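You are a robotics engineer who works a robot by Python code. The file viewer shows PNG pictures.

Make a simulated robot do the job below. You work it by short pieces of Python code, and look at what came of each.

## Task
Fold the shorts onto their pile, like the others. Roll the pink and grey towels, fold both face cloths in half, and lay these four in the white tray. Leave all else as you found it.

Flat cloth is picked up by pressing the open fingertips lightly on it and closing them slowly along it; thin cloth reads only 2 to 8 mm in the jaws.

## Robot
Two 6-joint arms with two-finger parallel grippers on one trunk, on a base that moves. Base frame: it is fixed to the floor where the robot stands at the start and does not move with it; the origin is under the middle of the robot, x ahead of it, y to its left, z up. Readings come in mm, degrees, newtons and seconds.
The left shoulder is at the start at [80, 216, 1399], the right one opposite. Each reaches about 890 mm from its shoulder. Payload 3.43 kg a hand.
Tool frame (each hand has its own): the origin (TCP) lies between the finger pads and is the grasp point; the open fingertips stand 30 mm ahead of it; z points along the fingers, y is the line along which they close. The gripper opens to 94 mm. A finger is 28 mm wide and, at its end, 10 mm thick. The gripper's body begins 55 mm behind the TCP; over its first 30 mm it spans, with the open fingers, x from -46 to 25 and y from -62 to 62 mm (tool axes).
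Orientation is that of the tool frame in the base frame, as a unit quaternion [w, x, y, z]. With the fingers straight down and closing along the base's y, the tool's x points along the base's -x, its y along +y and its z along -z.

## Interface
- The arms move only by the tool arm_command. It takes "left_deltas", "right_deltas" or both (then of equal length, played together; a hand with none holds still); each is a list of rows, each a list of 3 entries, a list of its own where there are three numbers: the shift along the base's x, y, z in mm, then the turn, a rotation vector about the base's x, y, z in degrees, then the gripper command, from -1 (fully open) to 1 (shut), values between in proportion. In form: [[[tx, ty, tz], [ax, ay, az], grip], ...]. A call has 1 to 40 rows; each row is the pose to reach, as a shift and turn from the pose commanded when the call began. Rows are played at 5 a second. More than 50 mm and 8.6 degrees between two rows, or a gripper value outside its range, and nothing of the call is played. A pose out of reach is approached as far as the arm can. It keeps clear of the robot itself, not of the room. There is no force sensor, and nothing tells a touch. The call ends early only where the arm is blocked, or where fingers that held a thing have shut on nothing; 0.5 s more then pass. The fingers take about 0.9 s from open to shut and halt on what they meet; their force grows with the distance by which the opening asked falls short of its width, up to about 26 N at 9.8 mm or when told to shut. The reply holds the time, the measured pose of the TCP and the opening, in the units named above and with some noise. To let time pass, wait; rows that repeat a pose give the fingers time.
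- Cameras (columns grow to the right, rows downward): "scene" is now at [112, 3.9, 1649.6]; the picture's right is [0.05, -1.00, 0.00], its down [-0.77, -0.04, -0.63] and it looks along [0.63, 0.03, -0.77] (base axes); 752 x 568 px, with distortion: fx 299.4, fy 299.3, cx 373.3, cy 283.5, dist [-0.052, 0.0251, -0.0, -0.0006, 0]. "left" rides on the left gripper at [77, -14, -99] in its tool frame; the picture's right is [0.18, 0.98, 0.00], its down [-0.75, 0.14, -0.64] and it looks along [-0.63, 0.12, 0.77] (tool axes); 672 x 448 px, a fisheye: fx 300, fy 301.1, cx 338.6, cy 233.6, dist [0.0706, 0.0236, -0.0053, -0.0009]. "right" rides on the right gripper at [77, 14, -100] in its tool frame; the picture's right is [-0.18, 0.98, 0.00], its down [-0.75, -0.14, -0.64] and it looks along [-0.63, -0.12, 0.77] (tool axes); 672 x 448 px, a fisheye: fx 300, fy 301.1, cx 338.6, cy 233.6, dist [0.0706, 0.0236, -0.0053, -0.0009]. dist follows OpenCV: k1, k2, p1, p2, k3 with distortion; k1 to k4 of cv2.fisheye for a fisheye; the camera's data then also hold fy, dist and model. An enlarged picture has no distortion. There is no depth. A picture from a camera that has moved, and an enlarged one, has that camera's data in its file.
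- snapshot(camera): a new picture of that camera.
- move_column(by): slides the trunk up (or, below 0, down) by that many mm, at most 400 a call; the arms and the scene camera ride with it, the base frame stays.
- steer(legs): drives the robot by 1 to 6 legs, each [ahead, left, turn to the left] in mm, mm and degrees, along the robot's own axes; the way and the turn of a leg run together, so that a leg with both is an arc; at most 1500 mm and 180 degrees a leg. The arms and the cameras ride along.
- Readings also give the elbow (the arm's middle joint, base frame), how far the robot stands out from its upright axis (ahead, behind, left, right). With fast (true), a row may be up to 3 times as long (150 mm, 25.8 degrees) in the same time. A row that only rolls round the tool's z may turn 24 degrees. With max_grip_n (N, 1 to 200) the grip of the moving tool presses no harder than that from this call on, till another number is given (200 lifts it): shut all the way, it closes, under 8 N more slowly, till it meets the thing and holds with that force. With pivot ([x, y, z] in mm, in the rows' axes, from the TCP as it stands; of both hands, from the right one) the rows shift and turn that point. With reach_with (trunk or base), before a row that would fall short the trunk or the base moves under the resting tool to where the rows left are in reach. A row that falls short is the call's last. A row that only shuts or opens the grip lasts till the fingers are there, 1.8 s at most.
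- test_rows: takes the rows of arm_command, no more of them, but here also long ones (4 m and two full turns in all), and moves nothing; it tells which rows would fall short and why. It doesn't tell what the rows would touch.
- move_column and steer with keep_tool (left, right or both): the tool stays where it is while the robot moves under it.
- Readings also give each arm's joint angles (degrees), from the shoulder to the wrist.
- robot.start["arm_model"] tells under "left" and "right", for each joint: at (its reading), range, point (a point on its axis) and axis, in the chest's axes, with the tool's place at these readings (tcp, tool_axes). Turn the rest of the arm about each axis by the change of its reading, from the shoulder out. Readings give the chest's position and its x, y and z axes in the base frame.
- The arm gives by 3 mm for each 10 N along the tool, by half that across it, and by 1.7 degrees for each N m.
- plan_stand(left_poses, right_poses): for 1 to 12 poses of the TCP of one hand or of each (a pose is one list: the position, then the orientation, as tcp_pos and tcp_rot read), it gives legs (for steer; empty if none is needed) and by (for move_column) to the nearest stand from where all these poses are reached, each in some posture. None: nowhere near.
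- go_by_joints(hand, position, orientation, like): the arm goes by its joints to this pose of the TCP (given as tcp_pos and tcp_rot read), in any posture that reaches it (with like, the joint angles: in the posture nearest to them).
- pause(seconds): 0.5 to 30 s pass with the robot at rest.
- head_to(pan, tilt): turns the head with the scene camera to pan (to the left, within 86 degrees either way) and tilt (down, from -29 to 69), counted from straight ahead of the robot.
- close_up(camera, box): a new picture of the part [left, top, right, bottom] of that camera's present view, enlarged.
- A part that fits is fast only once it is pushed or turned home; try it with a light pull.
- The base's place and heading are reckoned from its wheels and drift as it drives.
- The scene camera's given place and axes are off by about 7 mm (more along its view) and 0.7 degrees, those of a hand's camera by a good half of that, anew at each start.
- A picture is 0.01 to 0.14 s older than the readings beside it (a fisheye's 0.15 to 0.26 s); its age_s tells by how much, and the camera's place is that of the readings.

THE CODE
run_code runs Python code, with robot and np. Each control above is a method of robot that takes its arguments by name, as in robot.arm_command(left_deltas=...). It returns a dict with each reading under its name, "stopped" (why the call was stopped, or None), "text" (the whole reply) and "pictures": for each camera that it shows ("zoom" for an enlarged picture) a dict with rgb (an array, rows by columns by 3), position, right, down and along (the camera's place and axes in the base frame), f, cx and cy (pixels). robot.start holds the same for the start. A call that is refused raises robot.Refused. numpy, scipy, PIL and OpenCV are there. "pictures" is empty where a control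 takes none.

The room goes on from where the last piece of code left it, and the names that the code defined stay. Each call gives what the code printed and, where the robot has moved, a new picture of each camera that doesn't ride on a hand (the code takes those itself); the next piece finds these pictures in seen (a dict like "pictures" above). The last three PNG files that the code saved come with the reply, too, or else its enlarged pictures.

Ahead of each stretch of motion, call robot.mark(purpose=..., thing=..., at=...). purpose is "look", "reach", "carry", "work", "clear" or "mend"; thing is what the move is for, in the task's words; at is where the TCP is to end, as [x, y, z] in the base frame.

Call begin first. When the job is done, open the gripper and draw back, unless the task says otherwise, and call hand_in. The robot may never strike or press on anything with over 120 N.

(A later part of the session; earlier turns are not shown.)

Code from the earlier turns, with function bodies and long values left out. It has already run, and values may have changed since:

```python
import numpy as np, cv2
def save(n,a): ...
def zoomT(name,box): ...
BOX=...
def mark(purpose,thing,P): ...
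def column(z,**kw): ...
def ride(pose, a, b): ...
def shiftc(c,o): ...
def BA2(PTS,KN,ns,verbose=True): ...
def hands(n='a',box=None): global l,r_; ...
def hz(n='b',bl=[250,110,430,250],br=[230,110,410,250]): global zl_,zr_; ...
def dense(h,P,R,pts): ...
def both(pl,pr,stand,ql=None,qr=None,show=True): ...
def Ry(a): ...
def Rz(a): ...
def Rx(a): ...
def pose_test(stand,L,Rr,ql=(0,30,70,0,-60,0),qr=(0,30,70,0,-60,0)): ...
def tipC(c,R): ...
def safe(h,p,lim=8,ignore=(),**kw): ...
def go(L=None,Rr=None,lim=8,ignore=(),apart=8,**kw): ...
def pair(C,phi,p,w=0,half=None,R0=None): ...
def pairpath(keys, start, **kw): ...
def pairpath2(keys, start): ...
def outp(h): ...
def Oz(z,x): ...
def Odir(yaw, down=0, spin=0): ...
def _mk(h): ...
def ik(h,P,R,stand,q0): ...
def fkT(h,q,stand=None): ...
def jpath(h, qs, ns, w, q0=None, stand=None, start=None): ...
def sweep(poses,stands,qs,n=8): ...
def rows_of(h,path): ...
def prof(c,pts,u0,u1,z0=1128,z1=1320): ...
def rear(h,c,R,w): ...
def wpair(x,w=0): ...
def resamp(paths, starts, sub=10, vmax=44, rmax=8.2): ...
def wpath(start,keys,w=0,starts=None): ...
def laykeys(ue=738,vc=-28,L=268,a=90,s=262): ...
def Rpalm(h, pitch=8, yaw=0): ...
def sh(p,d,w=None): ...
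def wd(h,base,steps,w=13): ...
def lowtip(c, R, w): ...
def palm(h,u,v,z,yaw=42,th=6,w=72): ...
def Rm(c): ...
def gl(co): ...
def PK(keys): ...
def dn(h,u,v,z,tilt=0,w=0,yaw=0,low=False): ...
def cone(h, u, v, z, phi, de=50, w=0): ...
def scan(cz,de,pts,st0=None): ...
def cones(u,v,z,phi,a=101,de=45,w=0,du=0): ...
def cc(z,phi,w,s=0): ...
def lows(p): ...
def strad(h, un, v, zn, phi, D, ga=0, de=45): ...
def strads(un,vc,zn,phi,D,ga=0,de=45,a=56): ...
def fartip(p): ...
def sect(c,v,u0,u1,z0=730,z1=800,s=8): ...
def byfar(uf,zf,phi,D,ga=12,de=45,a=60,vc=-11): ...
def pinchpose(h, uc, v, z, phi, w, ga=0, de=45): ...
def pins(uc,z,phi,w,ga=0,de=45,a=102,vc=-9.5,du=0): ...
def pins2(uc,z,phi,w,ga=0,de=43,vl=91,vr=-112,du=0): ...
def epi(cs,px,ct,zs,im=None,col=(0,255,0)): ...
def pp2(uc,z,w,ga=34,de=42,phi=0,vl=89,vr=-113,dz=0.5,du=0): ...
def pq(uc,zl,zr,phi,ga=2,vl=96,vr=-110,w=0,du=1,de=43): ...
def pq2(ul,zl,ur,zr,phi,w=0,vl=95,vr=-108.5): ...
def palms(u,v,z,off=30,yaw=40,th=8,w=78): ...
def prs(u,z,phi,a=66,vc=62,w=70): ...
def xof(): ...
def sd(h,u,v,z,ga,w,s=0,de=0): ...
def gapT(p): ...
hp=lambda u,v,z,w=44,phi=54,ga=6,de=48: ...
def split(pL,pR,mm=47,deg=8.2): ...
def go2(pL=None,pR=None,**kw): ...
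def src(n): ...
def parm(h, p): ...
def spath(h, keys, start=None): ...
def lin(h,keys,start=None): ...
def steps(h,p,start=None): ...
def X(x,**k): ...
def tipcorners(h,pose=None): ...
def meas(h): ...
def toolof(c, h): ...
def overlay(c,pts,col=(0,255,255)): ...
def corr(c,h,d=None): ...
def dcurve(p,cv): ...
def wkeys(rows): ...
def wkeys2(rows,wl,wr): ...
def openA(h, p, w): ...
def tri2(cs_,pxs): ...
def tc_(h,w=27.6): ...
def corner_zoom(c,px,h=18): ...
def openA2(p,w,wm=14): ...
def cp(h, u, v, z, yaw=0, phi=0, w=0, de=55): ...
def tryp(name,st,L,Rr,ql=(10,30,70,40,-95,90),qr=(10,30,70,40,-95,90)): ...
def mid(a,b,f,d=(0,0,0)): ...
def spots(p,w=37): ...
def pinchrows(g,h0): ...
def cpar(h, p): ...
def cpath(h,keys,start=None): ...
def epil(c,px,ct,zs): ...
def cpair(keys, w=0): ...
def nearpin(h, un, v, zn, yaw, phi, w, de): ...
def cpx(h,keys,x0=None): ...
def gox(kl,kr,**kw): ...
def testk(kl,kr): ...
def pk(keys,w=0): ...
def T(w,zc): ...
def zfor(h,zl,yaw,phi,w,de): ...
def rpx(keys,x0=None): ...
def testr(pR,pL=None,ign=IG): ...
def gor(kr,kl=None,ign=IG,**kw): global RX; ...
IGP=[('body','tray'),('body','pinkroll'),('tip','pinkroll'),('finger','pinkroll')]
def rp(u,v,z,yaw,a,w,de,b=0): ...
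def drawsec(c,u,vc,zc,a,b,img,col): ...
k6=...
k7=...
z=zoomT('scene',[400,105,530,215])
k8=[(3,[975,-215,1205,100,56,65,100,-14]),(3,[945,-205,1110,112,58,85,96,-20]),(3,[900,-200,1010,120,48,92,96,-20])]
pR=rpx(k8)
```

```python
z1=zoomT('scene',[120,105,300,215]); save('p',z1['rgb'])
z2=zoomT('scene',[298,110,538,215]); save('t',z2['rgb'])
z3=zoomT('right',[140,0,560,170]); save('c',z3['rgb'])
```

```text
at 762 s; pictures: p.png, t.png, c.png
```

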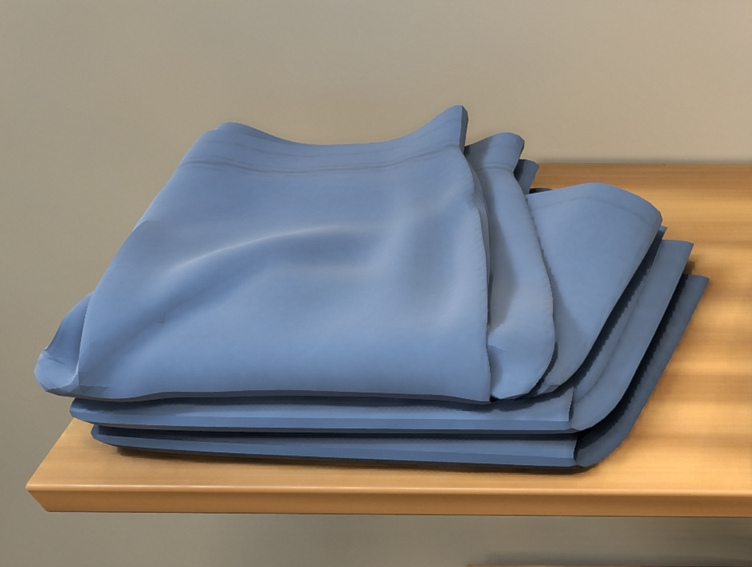

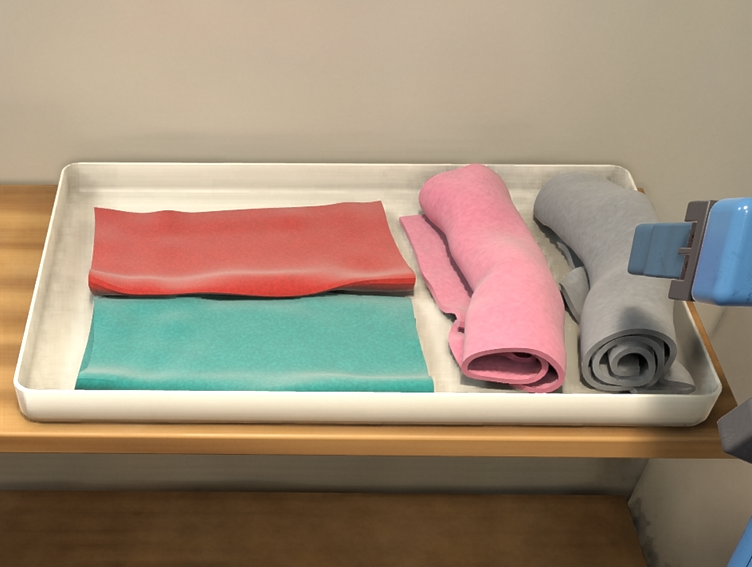

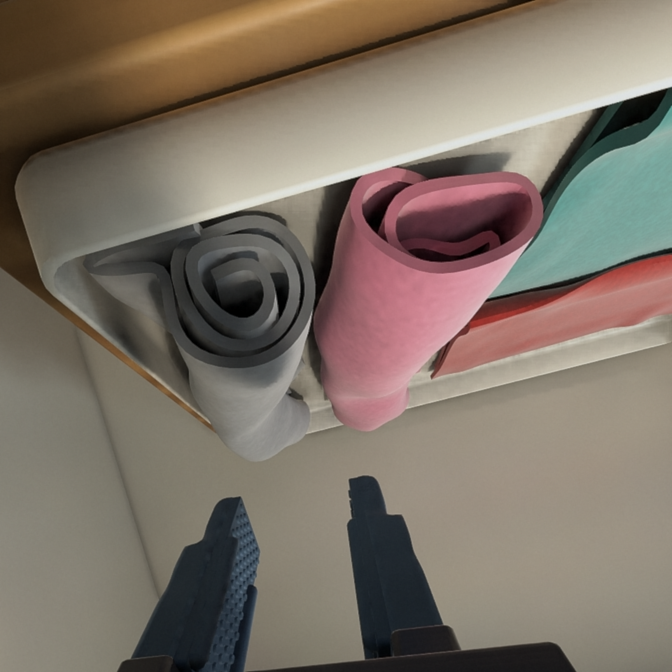

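```python
mark('clear','pink towel',rp(*k8[-1][1])[0])
r=gor(k8,None,[])
za=zoomT('scene',[298,110,538,215])
robot.pause(seconds=2)
zb=zoomT('scene',[298,110,538,215]); save('t',zb['rgb'])
print(np.abs(za['rgb'].astype(float)-zb['rgb']).mean())
s0=robot.start['pictures']['scene']['rgb']; save('s0',s0)
```

```text
right 9 rows step 36 5.8 short [] 
  q end [  22.    3.  135.   35. -102.  -41.] min [  16.    3.  131.   24. -104.  -41.] max [ 23.  35. 138.  39. -98.  -2.] dq 7.0 
  near []
  arms apart (261, 0)
left [ 859.4  353.2 1043.2] err [-0.1 -0.5  0.4] rot 0.3 w 80.0 q [  38.   10.  125.   61. -112.   73.]
right [ 880.4 -211.  1030.6] err [-0.4 -0.6  0.1] rot 0.3 w 91.8 q [  22.    3.  135.   36. -101.  -42.]
stand [ 396.    46.2    0.  1319.5] t 764.6 stopped None
0.9162022965214455
at 767 s; pictures: scene, t.png, s0.png
```

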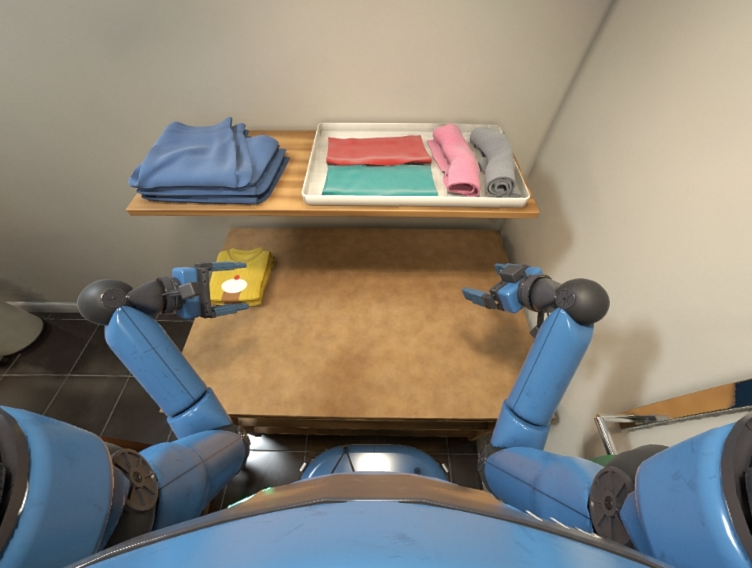

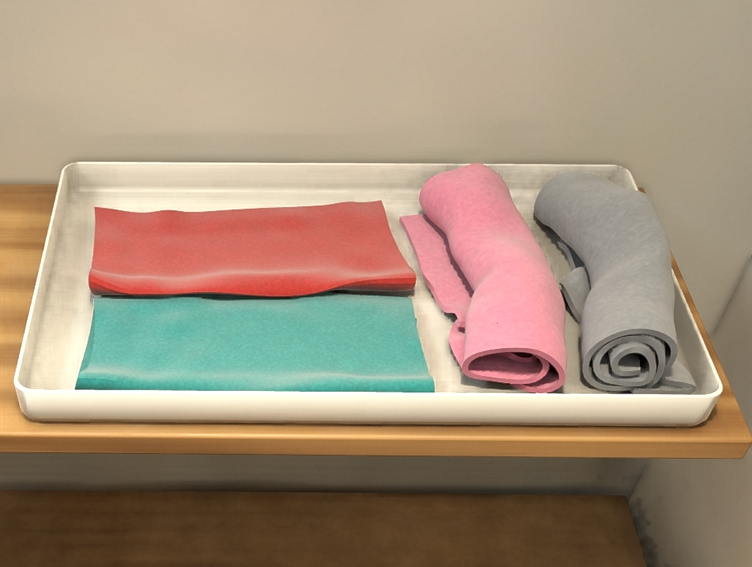

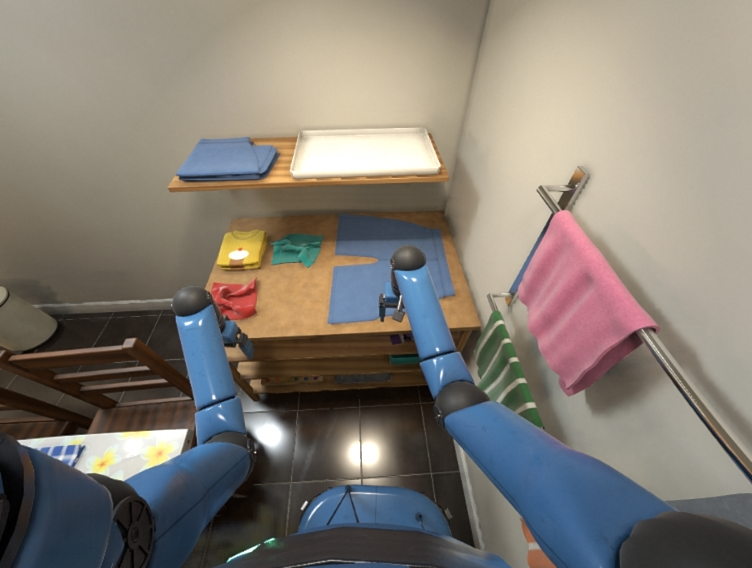

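Request:
hand_in()

```text
Handed in.
```

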